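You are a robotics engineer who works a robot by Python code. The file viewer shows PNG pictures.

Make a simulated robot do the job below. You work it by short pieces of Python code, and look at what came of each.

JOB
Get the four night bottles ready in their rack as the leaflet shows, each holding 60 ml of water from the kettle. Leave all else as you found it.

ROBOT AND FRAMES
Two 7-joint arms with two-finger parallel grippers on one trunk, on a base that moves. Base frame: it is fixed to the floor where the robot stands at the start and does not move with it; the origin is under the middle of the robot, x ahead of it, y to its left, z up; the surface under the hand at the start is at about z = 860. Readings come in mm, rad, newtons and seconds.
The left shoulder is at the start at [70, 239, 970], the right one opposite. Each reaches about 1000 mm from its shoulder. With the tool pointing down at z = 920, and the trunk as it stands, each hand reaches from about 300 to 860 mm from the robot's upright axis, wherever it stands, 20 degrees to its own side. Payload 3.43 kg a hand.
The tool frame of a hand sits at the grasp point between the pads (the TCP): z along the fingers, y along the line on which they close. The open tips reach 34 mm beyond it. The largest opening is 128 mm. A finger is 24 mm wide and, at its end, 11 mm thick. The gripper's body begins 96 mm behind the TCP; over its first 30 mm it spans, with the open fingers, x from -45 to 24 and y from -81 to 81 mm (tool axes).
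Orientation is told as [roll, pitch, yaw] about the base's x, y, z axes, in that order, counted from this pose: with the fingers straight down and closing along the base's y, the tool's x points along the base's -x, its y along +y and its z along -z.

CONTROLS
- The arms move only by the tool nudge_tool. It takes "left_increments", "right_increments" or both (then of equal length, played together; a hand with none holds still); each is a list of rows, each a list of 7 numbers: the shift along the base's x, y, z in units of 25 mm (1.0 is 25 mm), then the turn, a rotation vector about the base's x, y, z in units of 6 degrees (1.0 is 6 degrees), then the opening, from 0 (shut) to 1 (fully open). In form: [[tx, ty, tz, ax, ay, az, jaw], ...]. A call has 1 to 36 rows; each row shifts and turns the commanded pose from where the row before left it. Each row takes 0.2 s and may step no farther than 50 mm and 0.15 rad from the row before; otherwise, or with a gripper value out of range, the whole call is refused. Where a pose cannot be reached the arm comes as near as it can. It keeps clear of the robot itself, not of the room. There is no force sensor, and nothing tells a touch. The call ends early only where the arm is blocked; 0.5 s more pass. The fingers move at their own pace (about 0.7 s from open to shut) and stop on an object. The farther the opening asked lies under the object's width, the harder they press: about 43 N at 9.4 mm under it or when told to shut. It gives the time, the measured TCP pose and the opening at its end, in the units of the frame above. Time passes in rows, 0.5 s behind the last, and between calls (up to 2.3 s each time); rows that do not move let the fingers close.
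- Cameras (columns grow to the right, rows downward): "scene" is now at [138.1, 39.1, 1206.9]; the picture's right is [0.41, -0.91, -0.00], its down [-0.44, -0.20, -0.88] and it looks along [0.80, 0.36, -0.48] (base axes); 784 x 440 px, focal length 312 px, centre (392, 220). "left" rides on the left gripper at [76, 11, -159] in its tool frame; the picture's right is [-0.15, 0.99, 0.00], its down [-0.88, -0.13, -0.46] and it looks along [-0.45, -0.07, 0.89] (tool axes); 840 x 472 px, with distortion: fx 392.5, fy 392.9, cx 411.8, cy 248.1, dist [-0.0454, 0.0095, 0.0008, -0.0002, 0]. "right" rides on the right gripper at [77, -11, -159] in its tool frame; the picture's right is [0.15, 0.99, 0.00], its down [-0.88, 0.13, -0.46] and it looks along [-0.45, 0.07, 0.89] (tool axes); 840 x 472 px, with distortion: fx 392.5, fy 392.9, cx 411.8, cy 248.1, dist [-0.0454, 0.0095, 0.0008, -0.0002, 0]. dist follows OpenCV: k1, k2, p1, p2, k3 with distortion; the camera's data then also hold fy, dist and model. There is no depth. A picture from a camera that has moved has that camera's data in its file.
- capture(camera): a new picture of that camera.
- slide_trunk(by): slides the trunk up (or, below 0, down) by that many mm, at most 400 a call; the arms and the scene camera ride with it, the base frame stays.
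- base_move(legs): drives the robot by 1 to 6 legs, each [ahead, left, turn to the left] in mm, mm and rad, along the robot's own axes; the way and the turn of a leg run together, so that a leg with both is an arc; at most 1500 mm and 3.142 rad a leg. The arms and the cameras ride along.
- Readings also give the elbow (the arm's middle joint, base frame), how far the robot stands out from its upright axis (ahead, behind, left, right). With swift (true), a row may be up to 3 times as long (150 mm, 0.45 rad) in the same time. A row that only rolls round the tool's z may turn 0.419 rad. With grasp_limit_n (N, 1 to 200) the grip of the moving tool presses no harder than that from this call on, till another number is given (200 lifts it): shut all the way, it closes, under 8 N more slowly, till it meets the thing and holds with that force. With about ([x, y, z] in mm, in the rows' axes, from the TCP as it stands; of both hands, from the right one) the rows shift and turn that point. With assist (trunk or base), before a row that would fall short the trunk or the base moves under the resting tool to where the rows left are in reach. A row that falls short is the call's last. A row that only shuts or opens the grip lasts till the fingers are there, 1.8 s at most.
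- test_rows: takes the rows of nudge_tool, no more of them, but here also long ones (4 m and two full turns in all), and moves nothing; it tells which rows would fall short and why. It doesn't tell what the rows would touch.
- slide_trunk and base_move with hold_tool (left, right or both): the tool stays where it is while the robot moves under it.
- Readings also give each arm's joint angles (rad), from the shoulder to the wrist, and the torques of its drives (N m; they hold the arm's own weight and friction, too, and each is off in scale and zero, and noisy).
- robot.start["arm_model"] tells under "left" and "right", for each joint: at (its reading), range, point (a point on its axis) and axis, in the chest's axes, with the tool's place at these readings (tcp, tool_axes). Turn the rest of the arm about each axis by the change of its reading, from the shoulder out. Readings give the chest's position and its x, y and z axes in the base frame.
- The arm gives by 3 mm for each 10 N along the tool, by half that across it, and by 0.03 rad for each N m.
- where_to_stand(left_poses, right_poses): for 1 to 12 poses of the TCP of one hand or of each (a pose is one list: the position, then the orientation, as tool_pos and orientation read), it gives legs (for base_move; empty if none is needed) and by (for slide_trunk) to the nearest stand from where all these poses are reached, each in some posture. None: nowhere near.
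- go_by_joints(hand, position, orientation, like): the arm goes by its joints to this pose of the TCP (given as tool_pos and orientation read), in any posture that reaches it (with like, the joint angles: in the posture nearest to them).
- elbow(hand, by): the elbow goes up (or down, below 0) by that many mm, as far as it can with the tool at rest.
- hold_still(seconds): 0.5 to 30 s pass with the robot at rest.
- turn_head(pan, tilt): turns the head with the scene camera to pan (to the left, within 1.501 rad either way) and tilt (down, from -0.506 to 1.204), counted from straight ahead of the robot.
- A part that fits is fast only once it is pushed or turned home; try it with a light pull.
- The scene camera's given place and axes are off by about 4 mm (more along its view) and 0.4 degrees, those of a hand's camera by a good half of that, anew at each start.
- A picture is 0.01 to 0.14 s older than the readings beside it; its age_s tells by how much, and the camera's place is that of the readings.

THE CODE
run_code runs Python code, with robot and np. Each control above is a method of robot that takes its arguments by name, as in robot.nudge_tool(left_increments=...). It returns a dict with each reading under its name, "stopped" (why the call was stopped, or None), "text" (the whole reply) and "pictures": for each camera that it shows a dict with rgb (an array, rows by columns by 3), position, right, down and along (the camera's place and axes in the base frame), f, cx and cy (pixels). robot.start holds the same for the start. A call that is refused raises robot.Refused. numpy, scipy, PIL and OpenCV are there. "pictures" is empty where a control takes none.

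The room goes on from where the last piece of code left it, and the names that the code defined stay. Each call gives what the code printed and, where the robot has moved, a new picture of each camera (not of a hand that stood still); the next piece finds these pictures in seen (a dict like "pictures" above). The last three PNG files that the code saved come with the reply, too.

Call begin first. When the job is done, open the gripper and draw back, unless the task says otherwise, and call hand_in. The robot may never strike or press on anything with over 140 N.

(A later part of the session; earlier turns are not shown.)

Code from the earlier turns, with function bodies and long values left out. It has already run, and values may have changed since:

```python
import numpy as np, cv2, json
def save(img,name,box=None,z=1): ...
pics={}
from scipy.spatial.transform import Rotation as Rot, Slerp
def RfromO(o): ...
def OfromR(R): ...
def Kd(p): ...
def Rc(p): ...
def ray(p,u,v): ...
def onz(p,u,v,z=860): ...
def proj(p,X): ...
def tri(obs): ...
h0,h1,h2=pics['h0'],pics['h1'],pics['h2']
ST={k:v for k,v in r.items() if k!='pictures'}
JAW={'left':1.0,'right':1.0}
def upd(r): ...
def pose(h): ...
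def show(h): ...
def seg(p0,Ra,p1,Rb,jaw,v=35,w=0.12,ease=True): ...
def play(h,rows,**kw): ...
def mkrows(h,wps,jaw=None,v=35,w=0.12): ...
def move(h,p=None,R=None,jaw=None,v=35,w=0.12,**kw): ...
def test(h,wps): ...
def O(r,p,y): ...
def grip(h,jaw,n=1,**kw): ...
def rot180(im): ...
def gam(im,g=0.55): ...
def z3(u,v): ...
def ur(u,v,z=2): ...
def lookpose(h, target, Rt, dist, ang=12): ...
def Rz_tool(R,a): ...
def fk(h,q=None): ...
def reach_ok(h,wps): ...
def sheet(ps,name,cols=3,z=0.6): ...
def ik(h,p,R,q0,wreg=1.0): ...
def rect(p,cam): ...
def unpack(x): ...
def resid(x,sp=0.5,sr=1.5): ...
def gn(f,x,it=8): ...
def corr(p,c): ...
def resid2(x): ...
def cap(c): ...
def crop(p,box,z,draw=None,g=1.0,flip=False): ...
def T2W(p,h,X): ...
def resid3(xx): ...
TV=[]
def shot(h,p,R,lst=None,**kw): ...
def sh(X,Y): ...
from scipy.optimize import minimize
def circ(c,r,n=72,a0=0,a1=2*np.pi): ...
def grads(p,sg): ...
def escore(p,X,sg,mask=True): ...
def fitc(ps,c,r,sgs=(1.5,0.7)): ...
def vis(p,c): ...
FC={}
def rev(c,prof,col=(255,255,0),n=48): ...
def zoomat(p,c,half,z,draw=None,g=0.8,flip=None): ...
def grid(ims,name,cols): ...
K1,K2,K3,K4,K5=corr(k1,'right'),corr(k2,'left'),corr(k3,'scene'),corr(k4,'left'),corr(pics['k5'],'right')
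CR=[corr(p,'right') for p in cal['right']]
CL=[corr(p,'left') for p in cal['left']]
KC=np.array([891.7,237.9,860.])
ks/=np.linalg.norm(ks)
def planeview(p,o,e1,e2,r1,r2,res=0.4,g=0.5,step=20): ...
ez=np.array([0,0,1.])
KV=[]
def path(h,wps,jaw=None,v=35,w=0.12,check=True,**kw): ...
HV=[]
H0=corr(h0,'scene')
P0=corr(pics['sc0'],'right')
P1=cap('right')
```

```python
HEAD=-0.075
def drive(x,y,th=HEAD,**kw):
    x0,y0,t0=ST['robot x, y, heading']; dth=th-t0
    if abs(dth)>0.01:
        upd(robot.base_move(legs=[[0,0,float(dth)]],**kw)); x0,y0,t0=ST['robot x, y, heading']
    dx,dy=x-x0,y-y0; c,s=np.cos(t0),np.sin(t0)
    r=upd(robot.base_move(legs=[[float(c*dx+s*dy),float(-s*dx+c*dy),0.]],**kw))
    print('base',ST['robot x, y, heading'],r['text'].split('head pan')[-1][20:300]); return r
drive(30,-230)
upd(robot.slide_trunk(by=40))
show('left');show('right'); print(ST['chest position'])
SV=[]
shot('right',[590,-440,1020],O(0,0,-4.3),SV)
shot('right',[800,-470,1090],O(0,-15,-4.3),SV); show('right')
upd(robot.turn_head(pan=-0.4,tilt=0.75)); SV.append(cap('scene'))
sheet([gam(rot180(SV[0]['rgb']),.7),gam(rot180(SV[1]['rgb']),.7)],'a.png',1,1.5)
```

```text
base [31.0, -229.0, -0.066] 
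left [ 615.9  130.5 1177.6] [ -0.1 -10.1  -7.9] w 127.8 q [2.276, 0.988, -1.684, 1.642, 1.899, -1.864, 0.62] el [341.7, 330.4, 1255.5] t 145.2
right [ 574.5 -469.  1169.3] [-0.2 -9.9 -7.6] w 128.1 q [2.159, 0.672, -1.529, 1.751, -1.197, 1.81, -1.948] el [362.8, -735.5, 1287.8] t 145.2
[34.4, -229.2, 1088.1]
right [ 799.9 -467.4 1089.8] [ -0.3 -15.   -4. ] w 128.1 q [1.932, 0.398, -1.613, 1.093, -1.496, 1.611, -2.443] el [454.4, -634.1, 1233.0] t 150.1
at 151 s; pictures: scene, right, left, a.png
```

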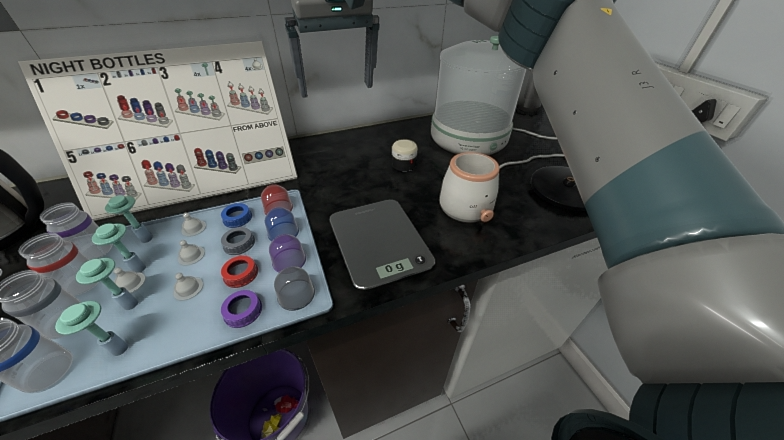

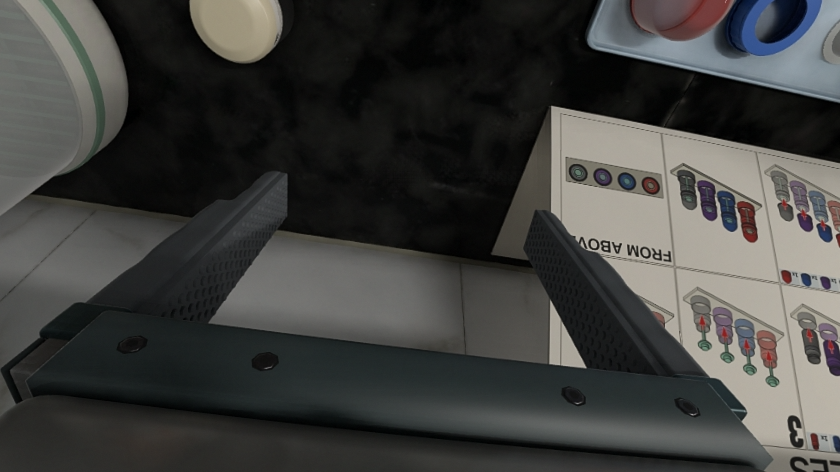

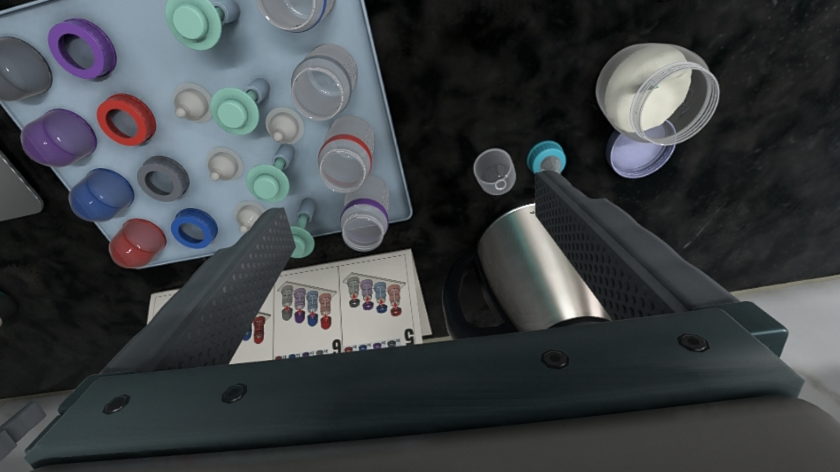

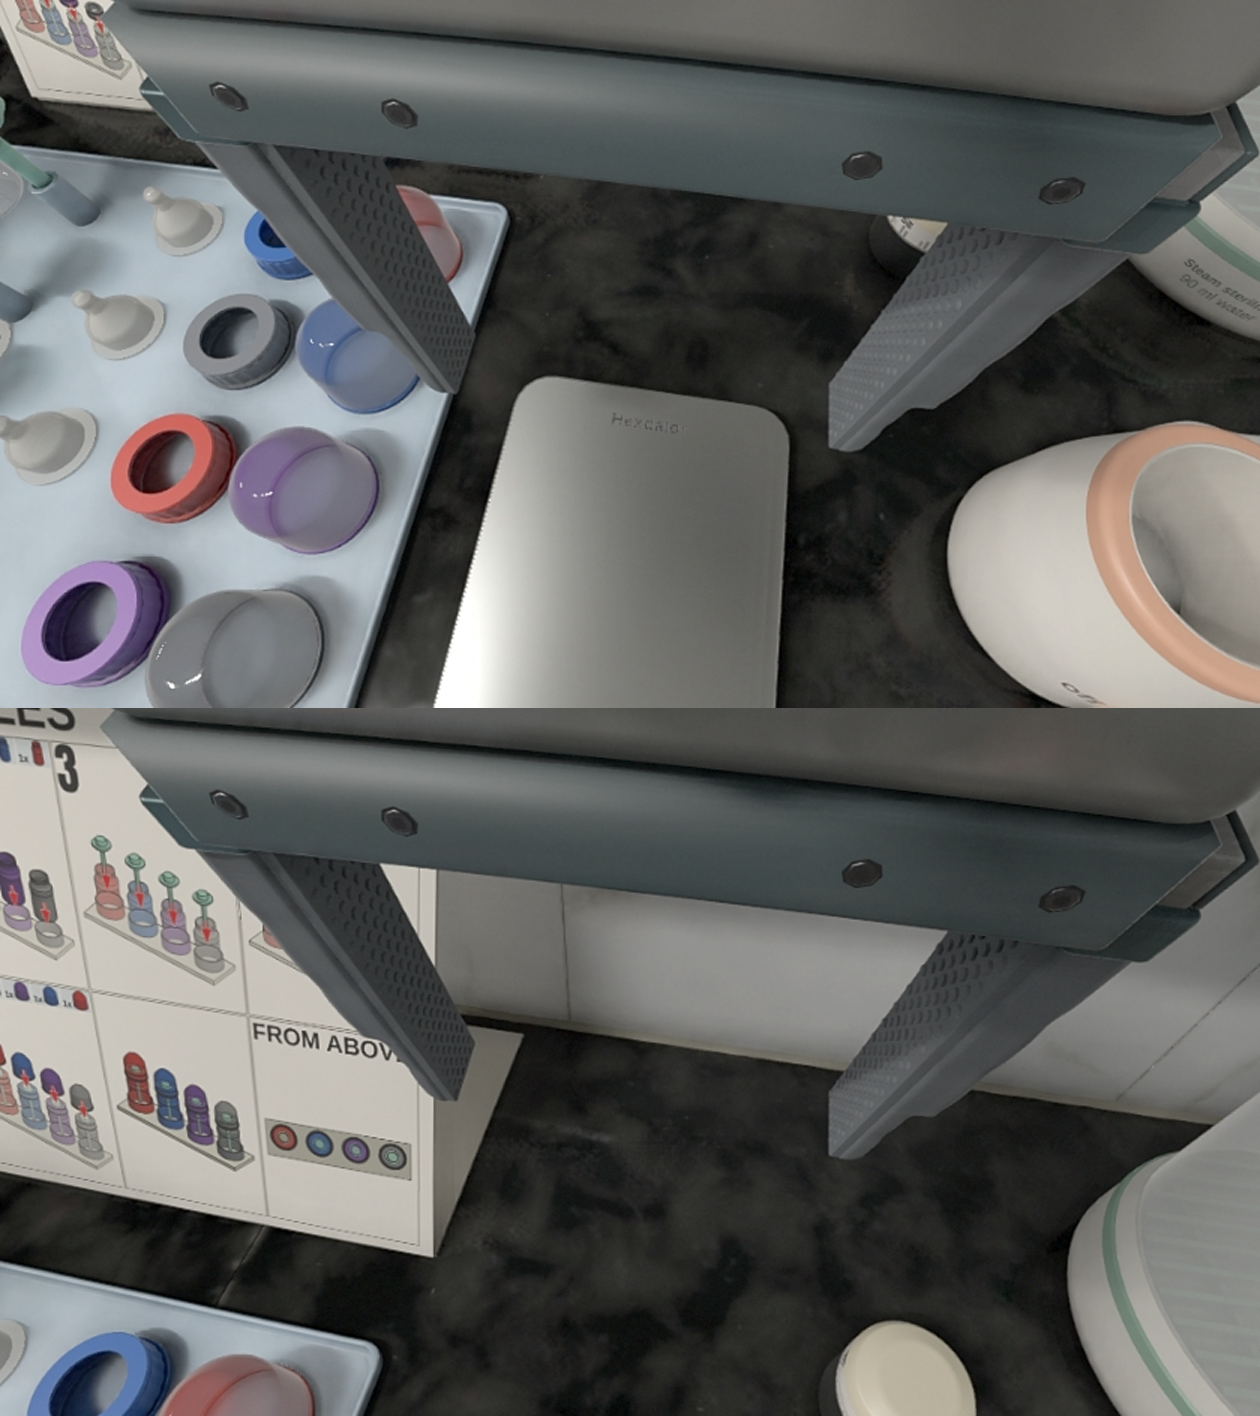

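```python
def fitxy(ps,c,prof,sgs=(2.0,0.8),rng=0):
    f=lambda x,sg:-sum(escore(p,circ([x[0],x[1],z],r,60),sg) for p in ps for z,r in prof)
    x=np.array(c[:2],float)
    if rng:
        g=[x+[a,b] for a in np.arange(-rng,rng+.1,1.0) for b in np.arange(-rng,rng+.1,1.0)]
        x=min(g,key=lambda x:f(x,1.0)); sgs=sgs[-1:]
    for sg in sgs:
        x=minimize(f,x,args=(sg,),method='Nelder-Mead',options=dict(initial_simplex=np.vstack([x,x+np.eye(2)*0.8]),xatol=0.02,fatol=0.01)).x
    return x
PL=cap('left')
COL=[(883,16.8),(883,26.5)]
for p,nms in[(SV[0],('cr','cg','cp')),(PL,('cr','cg','cb','cp')),(SV[2],('cr','cg','cb','cp'))]:
    print(p['cam'],[(fitxy([p],FC[nm],COL,rng=6)-FC[nm][:2]) for nm in nms])
for a in[(329,212),(401,196),(441,270),(352,294)]: print(onz(SV[2],*a,879))
print('logo',tri([(P0,360,158),(P1,188,124),(SV[0],839-648/1.5,471-423/1.5),(TV[5],142,155)]))
print('leaflet corner',onz(SV[1],552,106,861),onz(SV[1],492,254,861))
im=planeview(SV[2],np.array([0,0,879.]),np.array([0,1.,0]),np.array([1.,0,0]),(-330,-560),(410,680),0.3,0.8)
im2=planeview(SV[0],np.array([0,0,879.]),np.array([0,1.,0]),np.array([1.,0,0]),(-330,-560),(410,680),0.3,0.8)
grid([im,im2],'a.png',2)
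```

```text
right [array([-1.2,  0.3]), array([-1.1,  0.2]), array([-0.6, -0.3])]
left [array([-0.5,  2.2]), array([-0.6,  1.7]), array([-0.4,  2. ]), array([0.2, 1.2])]
scene [array([-2.8, -0.6]), array([-2.3, -0.4]), array([-2.3, -0.4]), array([-2., -1.])]
[ 642.1 -374.2  879. ]
[ 623.9 -530.8  879. ]
[ 415.5 -497.4  879. ]
[ 437.7 -344.8  879. ]
logo (array([ 614.1, -440.6,  880. ]), [1.0, 0.3, 0.7, 0.6])
leaflet corner [ 818.3 -345.2  861. ] [1009.8 -362.3  861. ]
at 151 s; pictures: a.png
```

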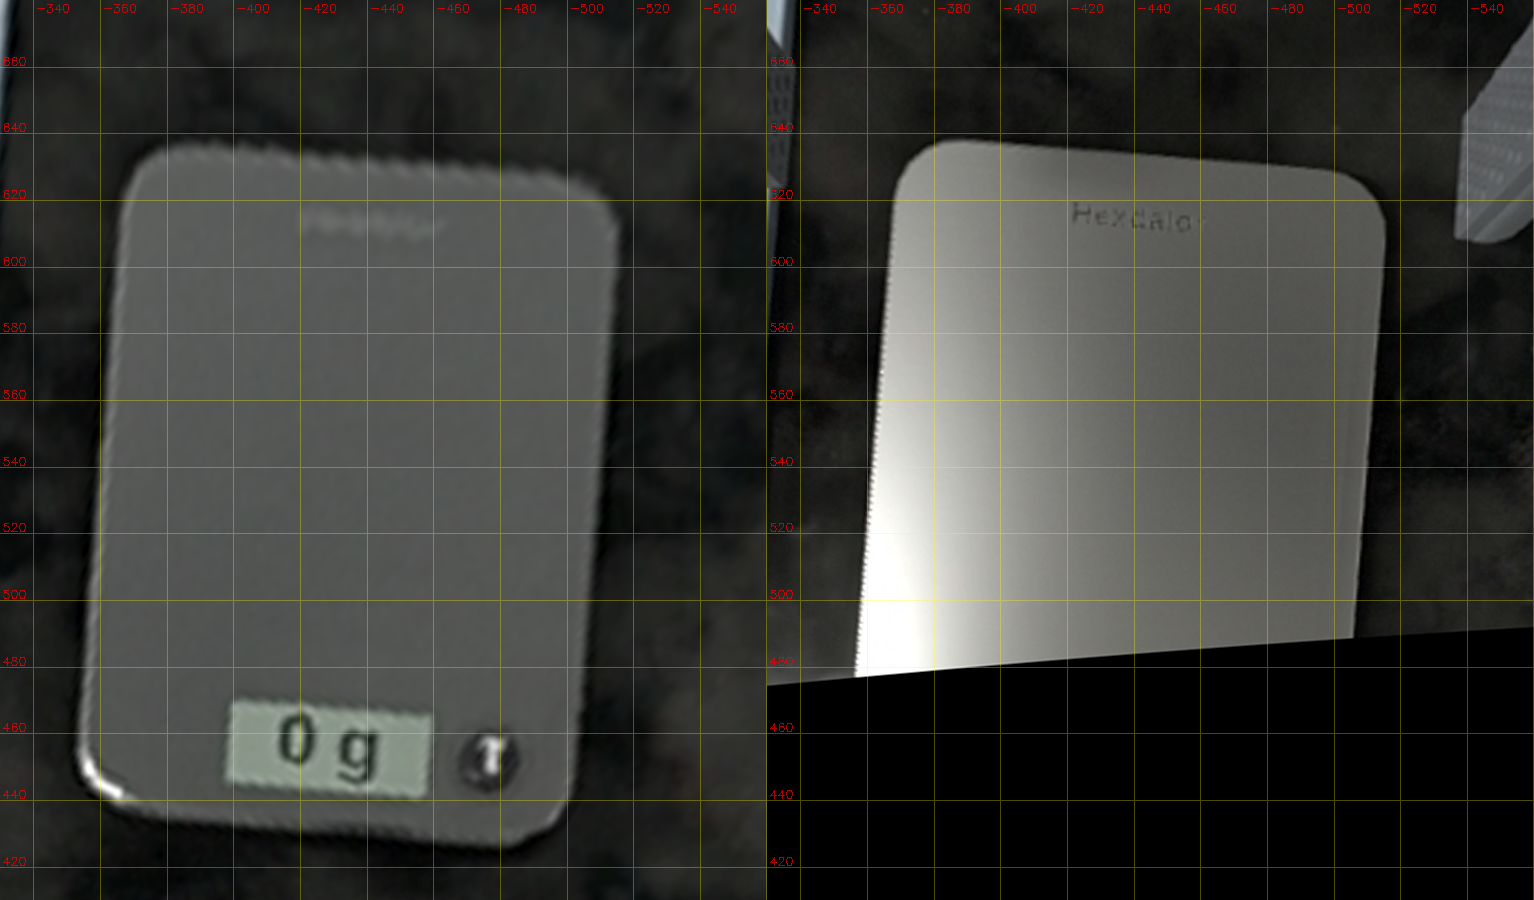

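```python
def err(h,p,R):
    t,Rm=pose(h); return np.array(p)-t,Rot.from_matrix(R@Rm.T).as_rotvec()
def fine(h,p,R,n=2,tol=0.7,atol=0.004,verbose=False):
    for i in range(n+1):
        e,a=err(h,p,R)
        if verbose: print('err',e,(a*1000))
        if (np.abs(e).max()<tol and np.abs(a).max()<atol) or i==n: break
        k=0.8
        play(h,[list(k*e/25)+list(k*np.degrees(a)/6)+[JAW[h]],[0]*6+[JAW[h]]])
    return e,a
RD=O(0,0,-4.3)
move('right',[650,-600,1150],O(0,-10,-4.3))
BV=[]
shot('left',[500,62,1040],O(0,-30,-4.3),BV); show('left')
shot('left',[540,110,1030],O(0,-25,-45),BV); show('left')
shot('left',[517,62,1020],RD,BV); fine('left',[517,62,1020],RD,3,0.3,0.002,True); BV.append(cap('left')); show('left')
b=FC['bb']
for z,r in[(938,28),(926,28),(961,22),(865,27)]: print(fitc(BV,[b[0],b[1],z],r))
grid([zoomat(p,[b[0],b[1],925],100,3) for p in BV[:3]],'a.png',3)
```

```text
left [ 499.4   60.2 1040.6] [  0.2 -30.1  -4.6] w 127.8 q [2.211, 1.236, -1.682, 2.51, 1.588, -1.536, 1.26] el [279.6, 386.4, 1188.0] t 155.6
left [ 540.5  109.9 1029. ] [ -0.5 -25.  -44.7] w 127.8 q [2.075, 1.386, -1.655, 2.171, 1.843, -1.419, 0.11] el [244.4, 410.0, 1140.6] t 158.1
err [ 1.1 -1.3 -2.1] [-8.   0.6 -3. ]
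err [-0.5 -1.   0.5] [-0.4 -5.  -3. ]
err [ 0.  -0.9  0.4] [4.1 1.7 5. ]
err [-1.  -0.4  0.8] [4.1 1.7 5. ]
left [ 518.    62.4 1019.2] [-0.2 -0.1 -4.6] w 127.8 q [2.154, 1.065, -1.801, 2.135, 1.953, -1.658, 1.042] el [338.2, 349.1, 1211.1] t 162.7
[516.2  62.8 938.9  26.7]
[516.6  62.4 927.2  27.6]
[516.   62.  960.8  21.9]
[515.8  63.  866.6  27.5]
at 163 s; pictures: scene, right, left, a.png
```

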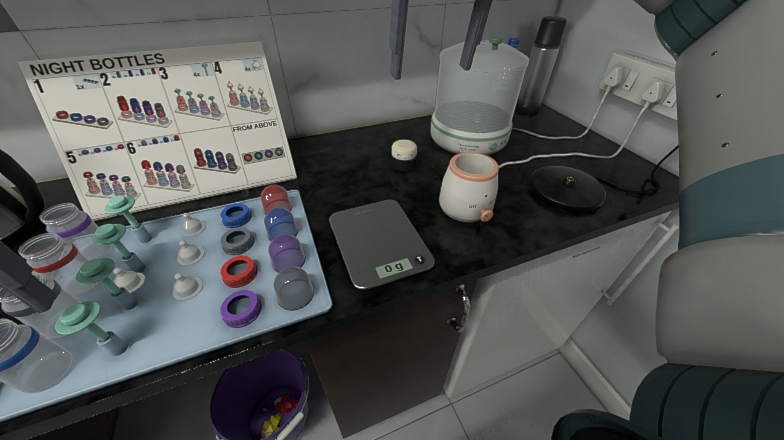

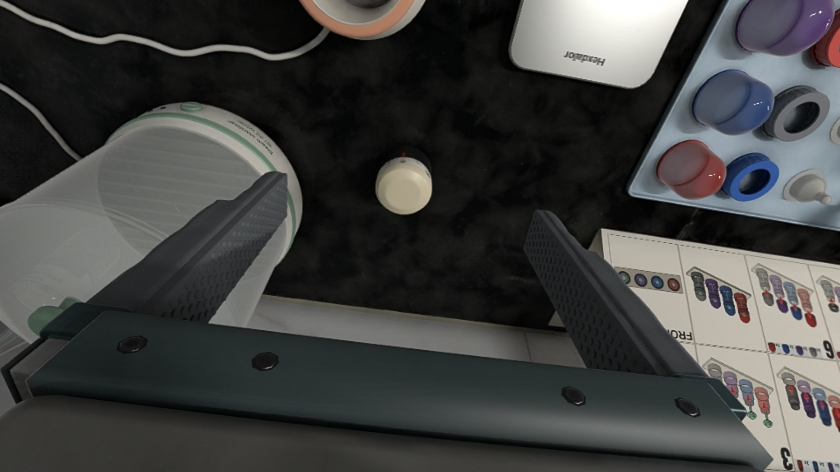

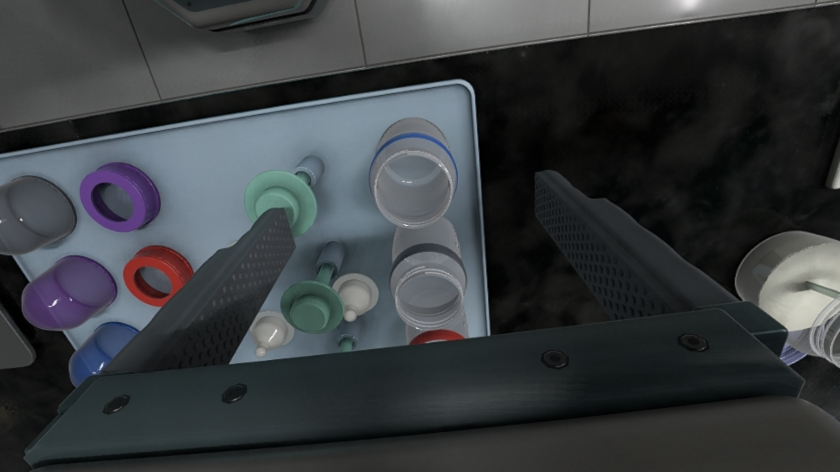

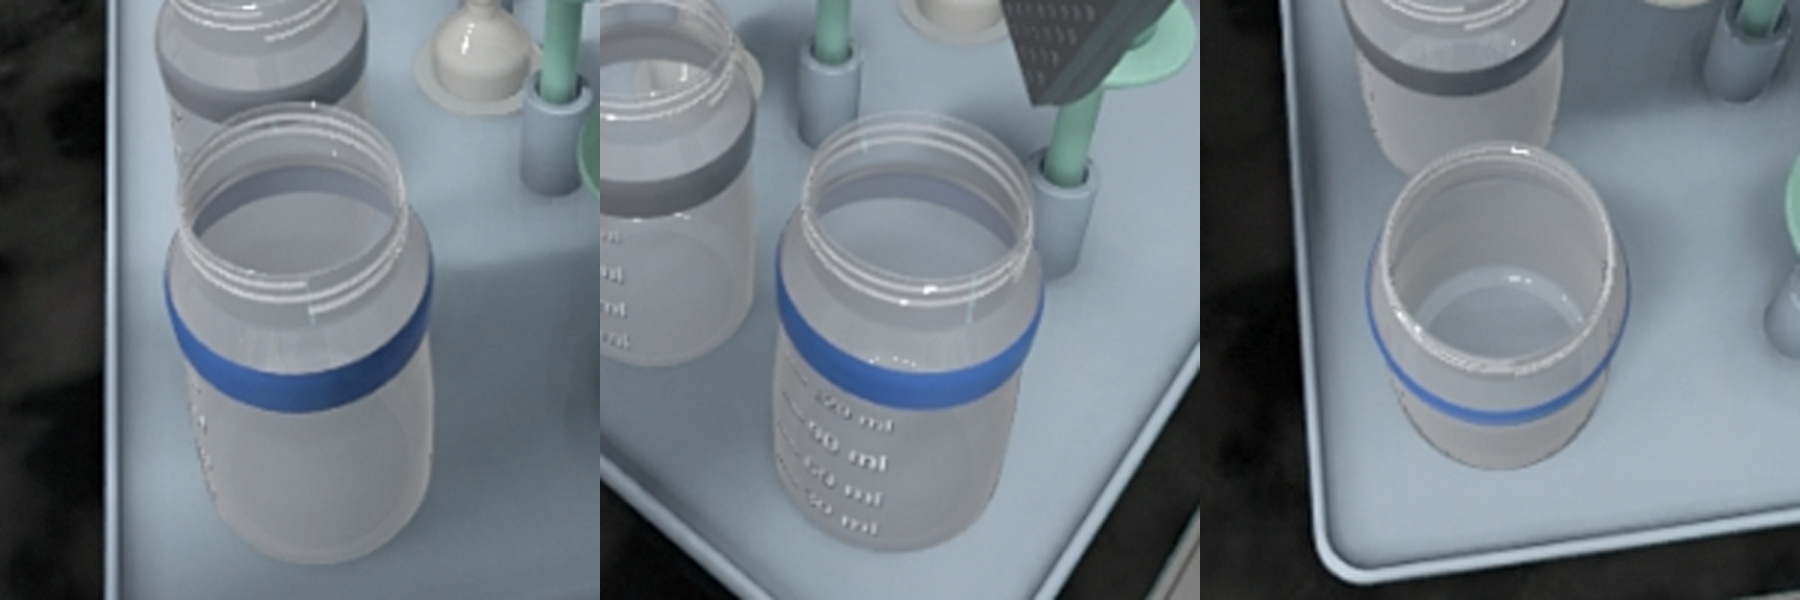

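```python
move('right',[560,-760,1140],O(0,-10,-20)); show('right')
BOT=[(938.5,27),(927.3,27.6),(961,21.9)]
bxy=fitxy(BV,FC['bb'],BOT); print(bxy)
HOME={'bb':bxy}
print([fitxy(BV,FC[k],BOT) for k in('bg','br','bp')])
test('left',[([*bxy,950],RD),([*bxy,1075],RD),([550,-436,1075],O(0,0,-40)),([550,-436,966],O(0,0,-40))])
grip('left',74/128)
move('left',[*bxy,1003],RD); print(fine('left',[*bxy,1003],RD))
move('left',[*bxy,950],RD,v=15); print(fine('left',[*bxy,950],RD,1)); show('left')
```

```text
right [ 561.7 -761.3 1139.6] [ -0.1 -10.1 -19.9] w 128.1 q [2.222, 1.107, -1.698, 1.587, -1.395, 1.89, -2.381] el [236.2, -853.1, 1222.9] t 164.9
[516.4  62.3]
[array([593.4,  56.2]), array([669.6,  49.8]), array([745.9,  43.8])]
every row is in reach
(array([ 0.6, -0.5, -1.2]), array([-0.,  0.,  0.]))
(array([-2.4,  2. ,  0.5]), array([ 0., -0.,  0.]))
left [518.8  60.3 949.5] [-0.2  0.2 -4.4] w 74.0 q [2.046, 1.093, -1.862, 2.199, 1.82, -1.55, 1.063] el [341.8, 356.7, 1185.8] t 169.8
at 170 s; pictures: scene, right, left
```

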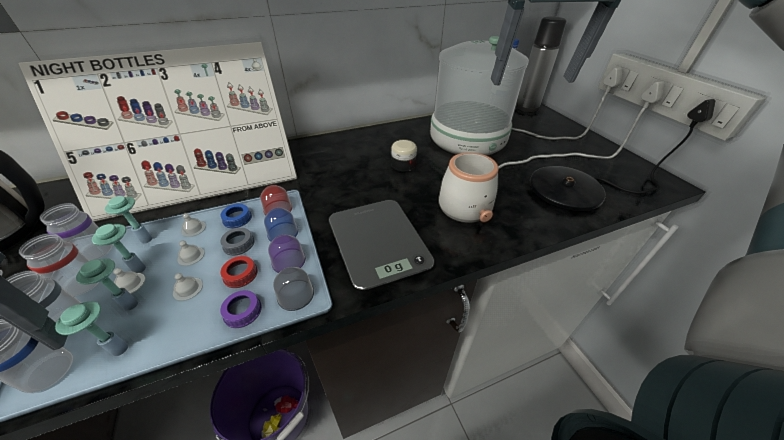

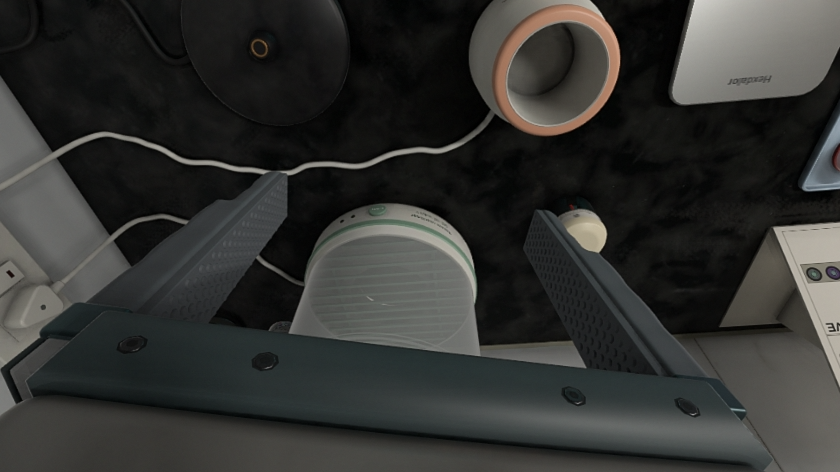

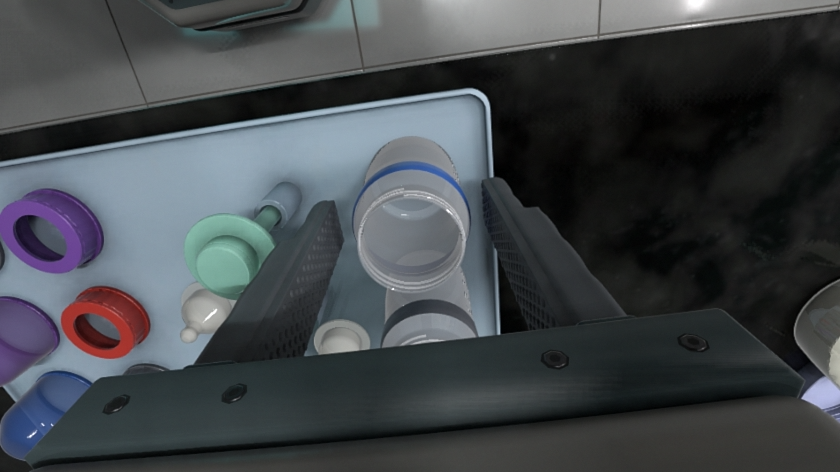

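```python
move('left',[*bxy,1020],RD,v=20)
def st(d,nz=0,h='left'):
    p0,Ra=pose(h); play(h,[list(np.array(d)/25)+[0,0,0,JAW[h]]]+[[0]*6+[JAW[h]]]*nz); p1,Rb=pose(h)
    print(d,nz,'->',p1-p0,' abs',p1-[*bxy,1020],Rot.from_matrix(Rb@RD.T).as_rotvec()*1000,ST['chest position'])
for d,nz in[([0,0,0],0),([0,0,0],3),([0,0,0],0),([1,0,0],0),([1,0,0],0),([1,0,0],0),([1,0,0],0),([-1,0,0],0),([-1,0,0],0),([-1,0,0],0),([-1,0,0],0),([0,2,0],0),([0,2,0],0),([0,-2,0],0),([0,-2,0],0),([0,0,2],0),([0,0,2],0),([0,0,-2],0),([0,0,-2],0),([0,0,0],3)]: st(d,nz)
```

```text
[0, 0, 0] 0 -> [0.  0.1 0.2]  abs [-2.5  0.6 -1. ] [ 3.8 -3.3 -1.9] [33.4, -229.9, 1089.8]
[0, 0, 0] 3 -> [ 0.1 -0.1 -0.1]  abs [-2.4  0.5 -1.1] [ 3.8 -3.3 -1.9] [33.4, -229.9, 1089.8]
[0, 0, 0] 0 -> [-0.1  0.  -0.1]  abs [-2.5  0.5 -1.2] [ 3.8 -3.3 -1.9] [33.4, -229.9, 1089.8]
[1, 0, 0] 0 -> [ 2.7  0.3 -0.1]  abs [ 0.2  0.8 -1.3] [ 3.8 -3.3 -1.9] [33.5, -229.9, 1089.8]
[1, 0, 0] 0 -> [-0.3 -0.1  0.4]  abs [-0.1  0.7 -0.9] [ 3.8 -3.3 -1.9] [33.4, -229.9, 1089.8]
[1, 0, 0] 0 -> [0.7 1.3 0.9]  abs [0.6 2.  0. ] [ 3.8 -3.3 -1.9] [33.5, -229.9, 1089.8]
[1, 0, 0] 0 -> [ 1.2 -2.3  1.7]  abs [ 1.8 -0.3  1.7] [ 3.8 -3.3 -1.9] [33.5, -229.9, 1089.8]
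[-1, 0, 0] 0 -> [-1.3  1.3 -0.7]  abs [0.5 1.  1. ] [ 3.8 -3.3 -1.9] [33.5, -229.9, 1089.8]
[-1, 0, 0] 0 -> [-0.3  1.7 -1.4]  abs [ 0.2  2.7 -0.4] [ 3.8 -3.3 -1.9] [33.4, -229.9, 1089.8]
[-1, 0, 0] 0 -> [-0.4 -1.3  2.2]  abs [-0.2  1.4  1.8] [ 3.8 -3.3 -1.9] [33.5, -229.9, 1089.8]
[-1, 0, 0] 0 -> [-2.4  0.2 -1.6]  abs [-2.6  1.6  0.2] [ 3.8 -2.3 -0.9] [33.4, -229.9, 1089.8]
[0, 2, 0] 0 -> [-0.4  0.5 -0.3]  abs [-3.   2.1 -0.1] [ 2.9 -1.2 -2.9] [33.4, -229.8, 1089.8]
[0, 2, 0] 0 -> [1.  3.3 0.9]  abs [-2.   5.4  0.8] [ 2.8 -3.2 -2.9] [33.4, -229.8, 1089.8]
[0, -2, 0] 0 -> [ 0.6 -1.3  0.4]  abs [-1.4  4.1  1.2] [ 2.9 -1.2 -2.9] [33.5, -230.0, 1089.8]
[0, -2, 0] 0 -> [ 0.2 -4.   1. ]  abs [-1.2  0.1  2.2] [ 2.9 -1.2 -2.9] [33.5, -230.0, 1089.8]
[0, 0, 2] 0 -> [ 0.4 -0.1  0.4]  abs [-0.8  0.   2.6] [ 2.9 -1.2 -2.9] [33.4, -229.9, 1089.8]
[0, 0, 2] 0 -> [0.2 0.9 2.2]  abs [-0.6  0.9  4.8] [ 2.9 -1.2 -2.9] [33.4, -229.9, 1089.8]
[0, 0, -2] 0 -> [-1.4  1.  -2.4]  abs [-2.   1.9  2.4] [ 2.9 -1.2 -2.9] [33.5, -229.8, 1089.8]
[0, 0, -2] 0 -> [ 1.  -1.8 -2.3]  abs [-1.   0.1  0.1] [ 2.9 -1.2 -2.9] [33.5, -229.8, 1089.8]
[0, 0, 0] 3 -> [ 0.  -0.1  0.1]  abs [-1.   0.   0.2] [ 2.9 -1.2 -2.9] [33.4, -229.9, 1089.8]
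at 183 s; pictures: scene, left
```

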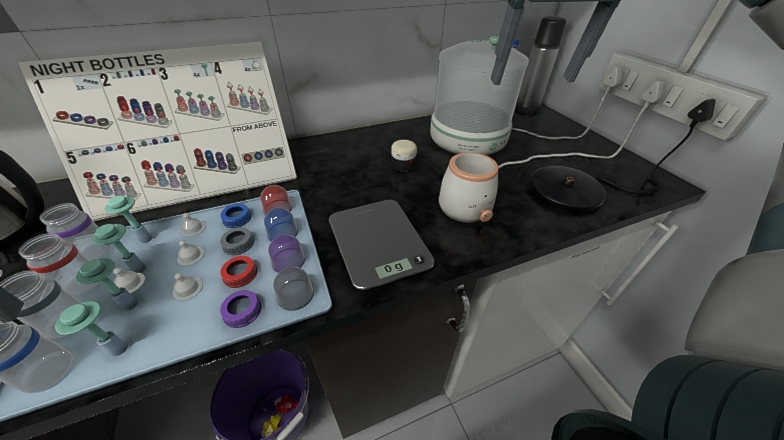

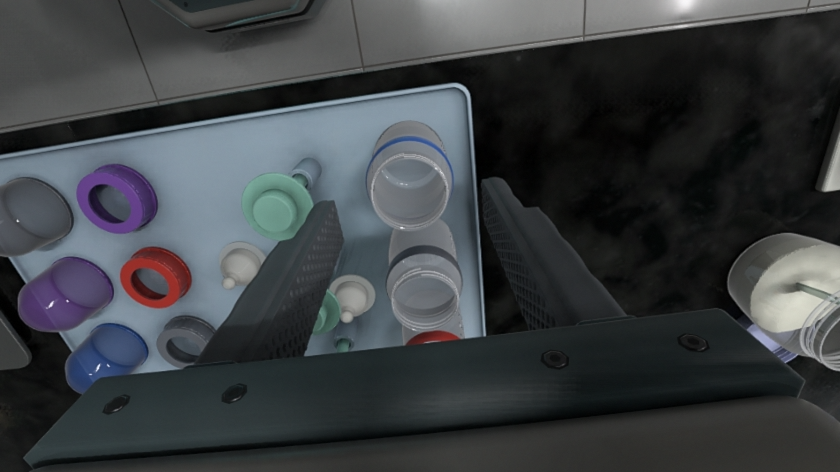

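```python
p0=cap('left'); ref=None
def meas():
    q=cap('left'); z=dict(q)
    for k in('position','right','down','along'): z[k]=p0[k]
    return np.r_[fitxy([z],FC['cr'],COL,rng=5),fitxy([z],FC['v1'],[(953,22),(963,12)],rng=5)]
ref=meas(); tot=np.zeros(3)
np.set_printoptions(precision=2)
for d in([1,0,0],[1,0,0],[-1,0,0],[-1,0,0],[0,1,0],[0,1,0],[0,-2,0],'up','side','up'):
    if d=='up': play('left',[[0,0,1,0,0,0,JAW['left']]]*3); play('left',[[0,0,-.5,0,0,0,JAW['left']]]*6)
    elif d=='side': play('left',[[0,1,.5,0,0,1,JAW['left']]]*4); play('left',[[0,-1,-.5,0,0,-1,JAW['left']]]*4)
    else: play('left',[list(np.array(d)/25)+[0,0,0,JAW['left']]]); tot+=d
    print(d,tot,'image says',ref-meas(),'reading',pose('left')[0]-p0['left_pose'][0],Rot.from_matrix(pose('left')[1]@p0['left_pose'][1].T).as_rotvec()*1000)
np.set_printoptions(precision=1)
```

```text
[1, 0, 0] [1. 0. 0.] image says [ 0.    0.   -0.   -0.01] reading [0. 0. 0.] [0. 0. 0.]
[1, 0, 0] [2. 0. 0.] image says [1.3  0.18 1.15 0.43] reading [0.9 1.5 1.7] [0. 0. 0.]
[-1, 0, 0] [1. 0. 0.] image says [ 0.71 -0.16  0.41  0.08] reading [0.2 0.5 1.4] [0. 0. 0.]
[-1, 0, 0] [0. 0. 0.] image says [ 0.58 -0.36  0.41  0.05] reading [0.  0.5 1.4] [0. 0. 0.]
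[0, 1, 0] [0. 1. 0.] image says [ 0.57 -0.34  0.41  0.06] reading [0.  0.5 1.4] [0. 0. 0.]
[0, 1, 0] [0. 2. 0.] image says [-0.41  2.45 -0.08  2.54] reading [0.1 2.9 0.7] [-0.16 -1.99  0.  ]
[0, -2, 0] [0. 0. 0.] image says [-0.45  0.61 -0.29  0.59] reading [ 0.4  0.3 -0.2] [0. 0. 0.]
up [0. 0. 0.] image says [-1.54 -0.36 -1.35 -0.3 ] reading [-2.2  1.1  0.5] [-0. -0.  3.]
side [0. 0. 0.] image says [ 0.26 -0.36 -0.81  0.04] reading [-1.6  0.9 -0.6] [-3.51 -6.76  6.99]
up [0. 0. 0.] image says [ 1.04 -0.89 -0.4   0.09] reading [-0.4  0.8 -1.3] [-5.28 -3.62  9.98]
at 195 s; pictures: scene
```

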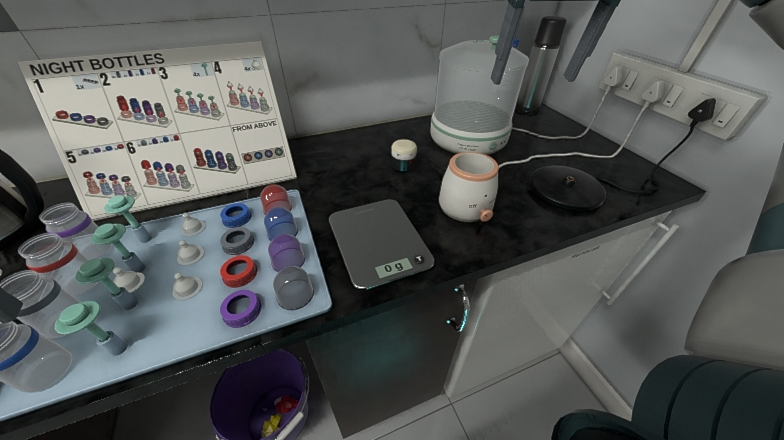

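```python
EST={}
def sync(h=None):
    for k in([h] if h else['left','right']): EST[k]=pose(k)
sync()
def play(h,rows,g=0.35,**kw):
    r=None
    for i in range(0,len(rows),36):
        part=np.array(rows[i:i+36],float)
        r=upd(robot.nudge_tool(**{h+'_increments':part.tolist()},**kw)); JAW[h]=float(part[-1,6])
        p,R=EST[h]; p=p+25*part[:,:3].sum(0)
        for row in part: R=Rot.from_rotvec(np.radians(6*row[3:6])).as_matrix()@R
        pm,Rm=pose(h); gg=g if np.abs(part[:,:6]).sum()>0.1 else 0
        EST[h]=(p+gg*(pm-p),Rot.from_rotvec(gg*Rot.from_matrix(Rm@R.T).as_rotvec()).as_matrix()@R)
        if r.get('stopped'): print(r['text'][-400:]); sync(h); raise RuntimeError('stopped: %s'%r['stopped'])
    return r
def mkrows(h,wps,jaw=None,v=35,w=0.12):
    p,R=EST[h]; rows=[]
    jaw=JAW[h] if jaw is None else jaw
    for wp in wps:
        p1,R1=wp[0],wp[1]
        p1=p if p1 is None else np.array(p1,float); R1=R if R1 is None else R1
        rows+=seg(p,R,p1,R1,jaw,wp[2] if len(wp)>2 else v,w); p,R=p1,R1
    return rows
def path(h,wps,jaw=None,v=35,w=0.12,check=True,tol=8,**kw):
    rows=mkrows(h,wps,jaw,v,w)
    goal=EST[h][0]+25*np.sum(np.array(rows)[:,:3],0)
    if check:
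        import io,contextlib
        with contextlib.redirect_stdout(io.StringIO()): t=test(h,[(a[0],a[1]) for a in wps])
        if 'every row is in reach' not in t['text']: raise RuntimeError(t['text'])
    r=play(h,rows,**kw)
    e=np.linalg.norm(pose(h)[0]-goal)
    if e>tol: show(h); sync(h); raise RuntimeError('off goal by %.1f %s'%(e,r['text'].split('head pan')[-1][:400]))
    return r
_drive=drive
def drive(*a,**k):
    r=_drive(*a,**k); sync(); return r
def trunk(by,**k):
    r=upd(robot.slide_trunk(by=float(by),**k)); sync(); return r
move('left',[*bxy,1000],RD,v=15); move('left',[*bxy,950],RD,v=15); show('left')
grip('left',0,2,grasp_limit_n=15); show('left')
GR=cap('left')
move('left',[*bxy,1075],RD,v=20); show('left')
G2=cap('left')
grid([crop(p,(312,100,512,320),3,None,0.8,True) for p in(GR,G2)],'a.png',2)
```

```text
left [516.8  64.9 952.4] [ 0.2  0.2 -4.6] w 74.0 q [2.066, 1.089, -1.874, 2.196, 1.833, -1.557, 1.056] el [342.4, 353.6, 1186.4] t 197.9
left [516.5  65.  952.4] [ 0.2  0.2 -4.6] w 54.0 q [2.065, 1.091, -1.873, 2.197, 1.833, -1.557, 1.056] el [342.4, 353.6, 1186.4] t 199.8
left [ 515.3   61.4 1076.3] [ 0.2  0.2 -4.6] w 54.0 q [2.234, 1.03, -1.758, 2.049, 2.049, -1.758, 1.019] el [339.4, 340.7, 1237.6] t 202.0
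at 202 s; pictures: scene, left, a.png
```

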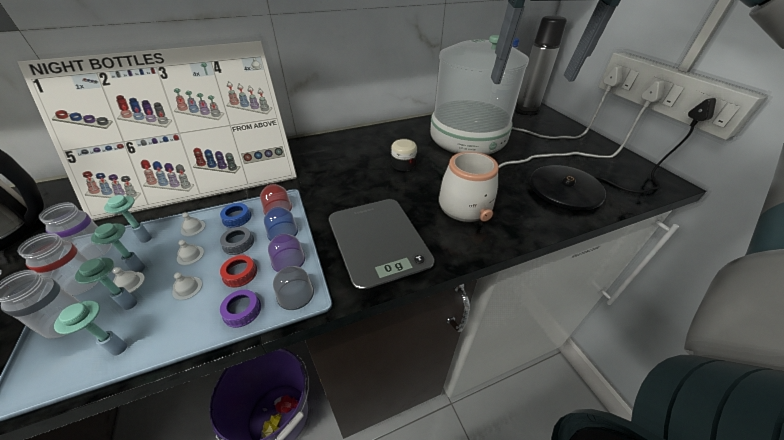

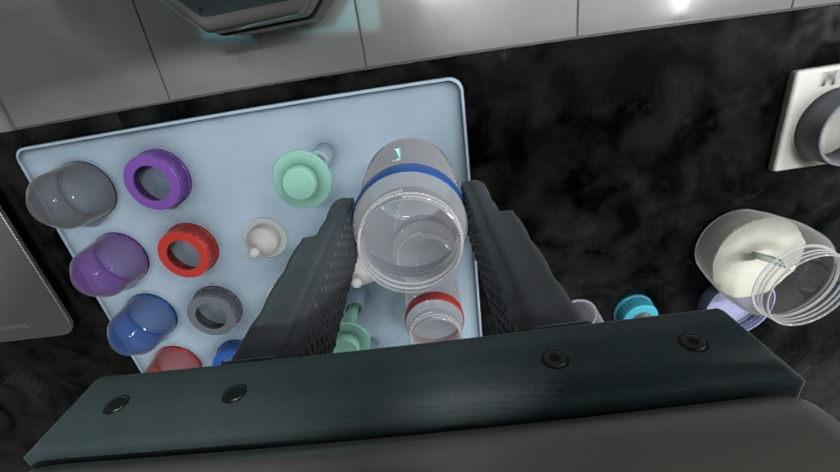

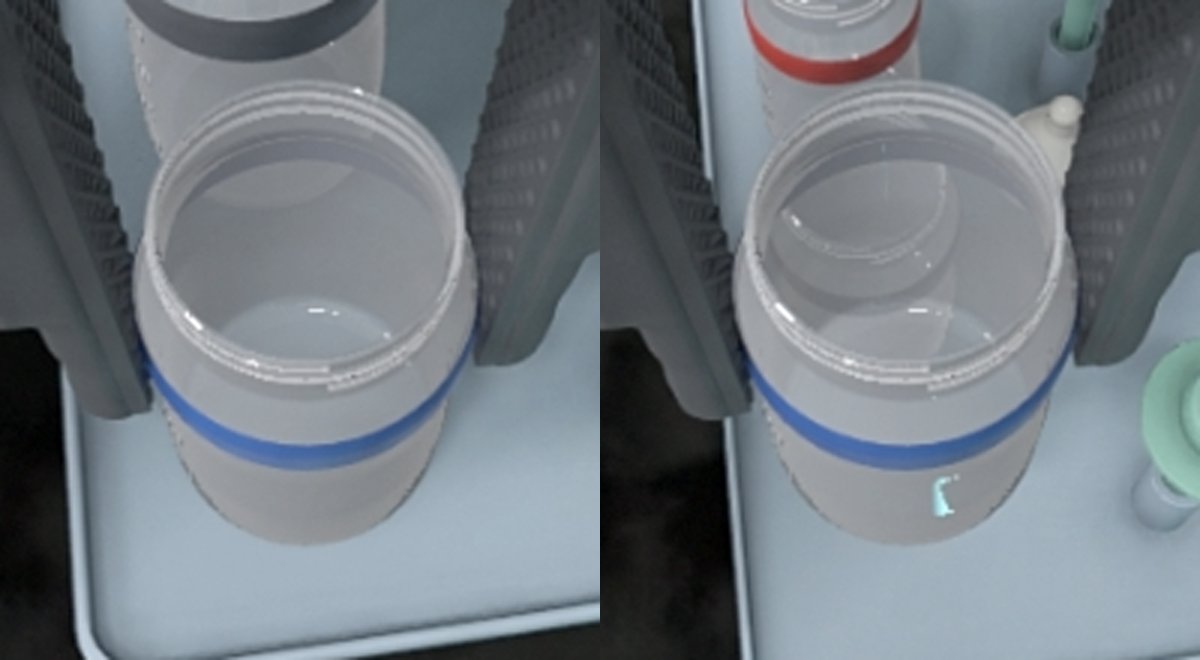

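```python
RS=O(0,0,-30); SC=np.array([550.,-436])
path('left',[([*SC,1075],RS),([*SC,985],RS,20),([*SC,972],RS,5)]); show('left')
a_=np.radians(-4.6); dU=np.array([np.sin(a_),-np.cos(a_),0]); dV=np.array([np.cos(a_),np.sin(a_),0]); DC=np.array([455.5,-429,879.])
def disp(p,res=0.5,hw=36,hh=18):
    a=np.arange(-hw,hw,res); b=np.arange(hh,-hh,-res); A,B=np.meshgrid(a,b)
    uv=proj(p,(DC+A[...,None]*dU+B[...,None]*dV).reshape(-1,3)).reshape(A.shape+(2,)).astype(np.float32)
    return cv2.remap(p['rgb'],uv[...,0],uv[...,1],cv2.INTER_CUBIC)
ims=[disp(cap('scene'))]
for z in(970.5,969,967.5):
    move('left',[*SC,z],RS,check=False); ims.append(disp(cap('scene'))); show('left')
sheet(ims,'a.png',4,2)
```

```text
left [ 550.4 -437.1  971.8] [ -0.1   0.  -29.9] w 54.0 q [1.957, -0.105, -1.74, 1.422, 1.983, -1.428, 1.011] el [501.2, -95.8, 1244.5] t 208.4
left [ 550.9 -436.3  970.6] [ -0.1   0.  -29.9] w 54.0 q [1.955, -0.105, -1.742, 1.422, 1.981, -1.428, 1.009] el [501.2, -99.6, 1244.5] t 208.9
left [ 551.6 -435.6  969.6] [ -0.1   0.  -29.9] w 54.0 q [1.953, -0.105, -1.742, 1.424, 1.979, -1.426, 1.012] el [501.2, -99.6, 1244.5] t 209.4
left [ 551.5 -435.6  968.3] [ -0.1   0.  -29.9] w 54.0 q [1.951, -0.105, -1.744, 1.424, 1.979, -1.424, 1.011] el [503.3, -96.7, 1240.4] t 210.0
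at 210 s; pictures: scene, left, a.png
```

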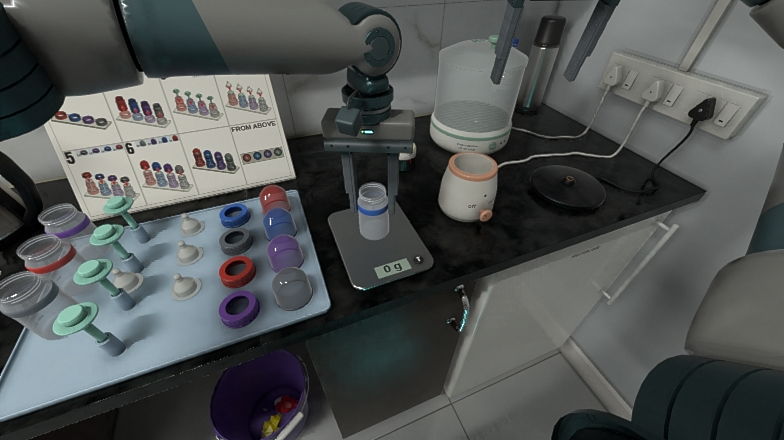

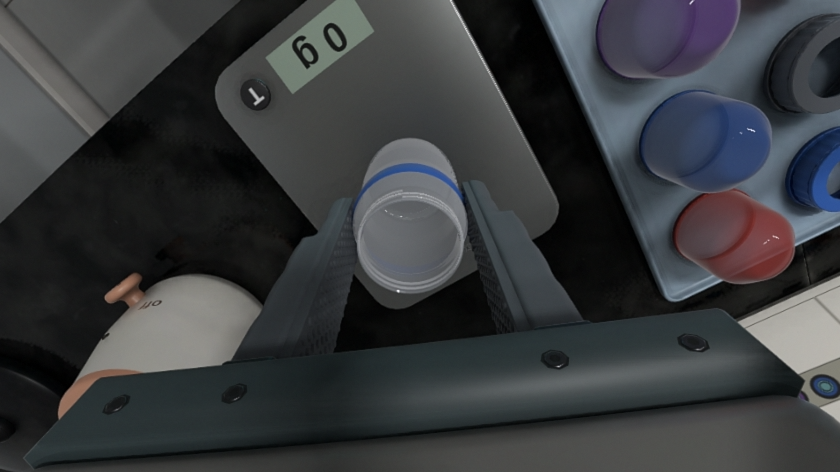

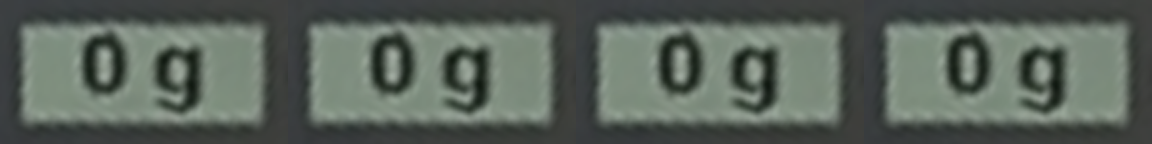

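```python
def ddiff(a,b):
    a=a.mean(2)[14:58,14:130]; b=b.mean(2)[14:58,14:130]
    a=cv2.GaussianBlur(a/np.percentile(a,80),(0,0),1.5); b=cv2.GaussianBlur(b/np.percentile(b,80),(0,0),1.5)
    return np.abs(a-b).max()
d0=ims[-1]; ims=[]
for i in range(5):
    play('left',[[0,0,-1/25,0,0,0,0],[0]*7,[0]*7],g=0); d=disp(cap('scene')); ims.append(d); print(pose('left')[0],EST['left'][0],ddiff(d,d0))
    if ddiff(d,d0)>0.3: break
sheet(ims,'a.png',5,2)
```

```text
[ 552.2 -435.   966.2] [ 550.  -436.   966.5] 0.029660256163455134
[ 551.7 -435.   966. ] [ 550.  -436.   965.5] 0.744383163290131
at 211 s; pictures: scene, a.png
```

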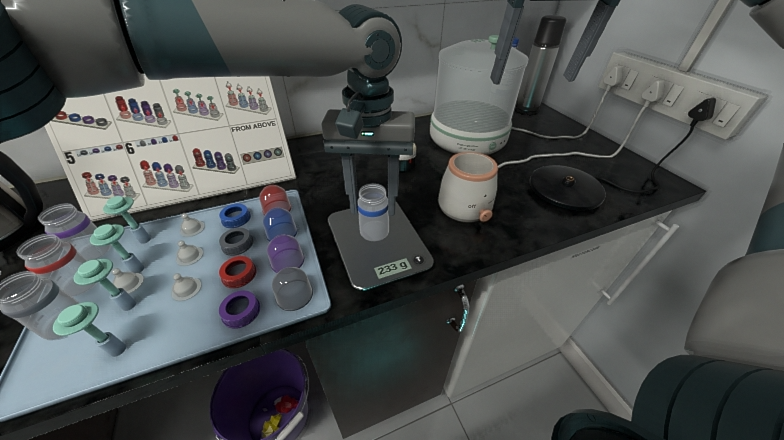

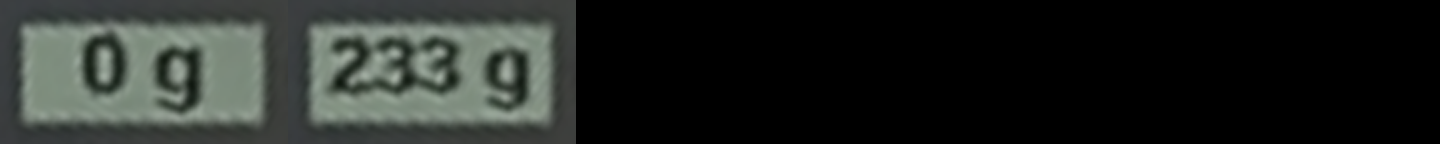

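```python
grip('left',74/128,2); move('left',[*SC,1030],RS,v=15); upd(robot.hold_still(seconds=1))
pL=cap('left'); pS=cap('scene')
DZ=15.0
BOTS=[(z+DZ,r) for z,r in BOT]
print(fitxy([pL],SC,BOTS,rng=4),fitxy([pS],SC,BOTS,rng=4))
sheet([disp(pL),disp(pS)],'a.png',2,3)
import glob; print([f for f in glob.glob('/usr/share/fonts/**/*.ttf',recursive=True)][:30])
import PIL; print(PIL.__version__)
```

```text
[ 551.  -437.1] [ 549.8 -436.3]
[]
12.3.0
at 215 s; pictures: scene, left, a.png
```

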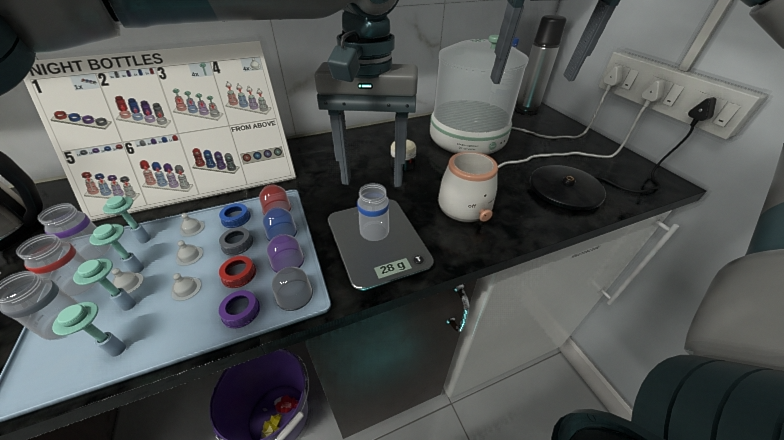

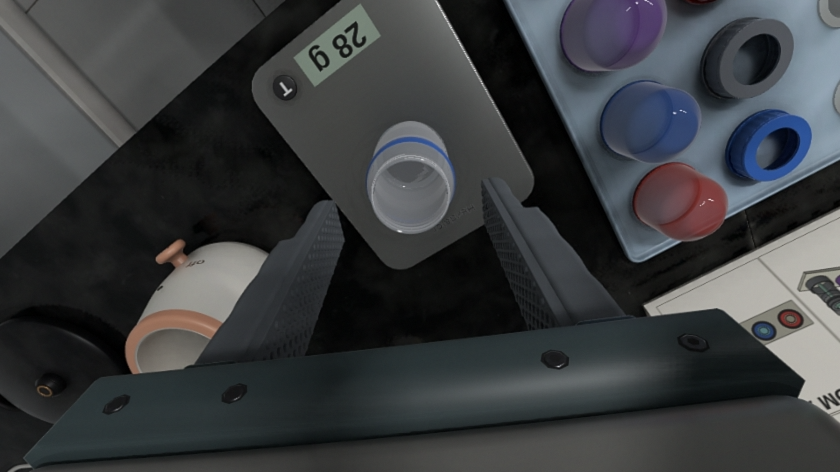

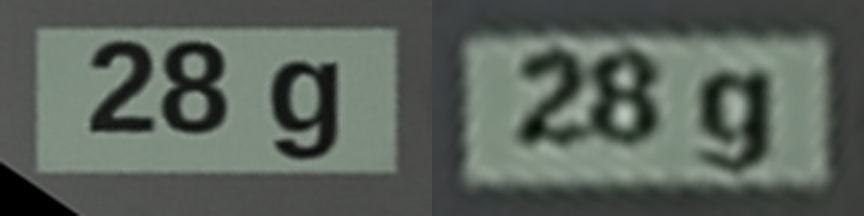

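```python
DS={'28':[disp(pL),disp(pS)],'233':[ims[-1]],'0':[d0]}
path('left',[([*SC,1100],RS),([560,160,1130],O(0,-10,-4))])
move('right',[600,-420,1150],O(0,-10,-4))
drive(80,290); upd(robot.turn_head(pan=-0.15,tilt=0.5))
show('left');show('right')
KYAW=np.degrees(np.arctan2(ks[1],ks[0]))-180
RK=O(0,0,KYAW); PG=KC-118*ks+116*ez; print(KYAW,PG)
test('right',[([750,100,1170],RK),(PG+[0,0,170],RK),(PG,RK),(PG+[0,0,130],RK)])
```

```text
base [71.4, 289.2, -0.076] 49]
left [ 609.6  674.5 1130.3] [ -0.2 -10.   -4.6] w 73.7 q [2.307, 1.155, -1.73, 1.873, 1.895, -1.838, 0.738] el [343.8, 889.9, 1222.4] t 228.8
right [ 640.4   95.  1148.2] [  0.1 -10.1  -4.8] w 128.1 q [2.166, 0.574, -1.616, 1.712, -1.197, 1.698, -1.979] el [422.6, -182.7, 1301.9] t 228.8
-101.37511535774549 [868.4 122.2 976. ]
right hand would fall short: row 2, 3, 4 (row 2: the arm is stretched; short by 39.0 mm and 0.0 rad; the last pose is in reach with the trunk moved by 100.0 mm; with assist the robot looks for a place from which the rows are in reach)
at 229 s; pictures: scene, right, left
```

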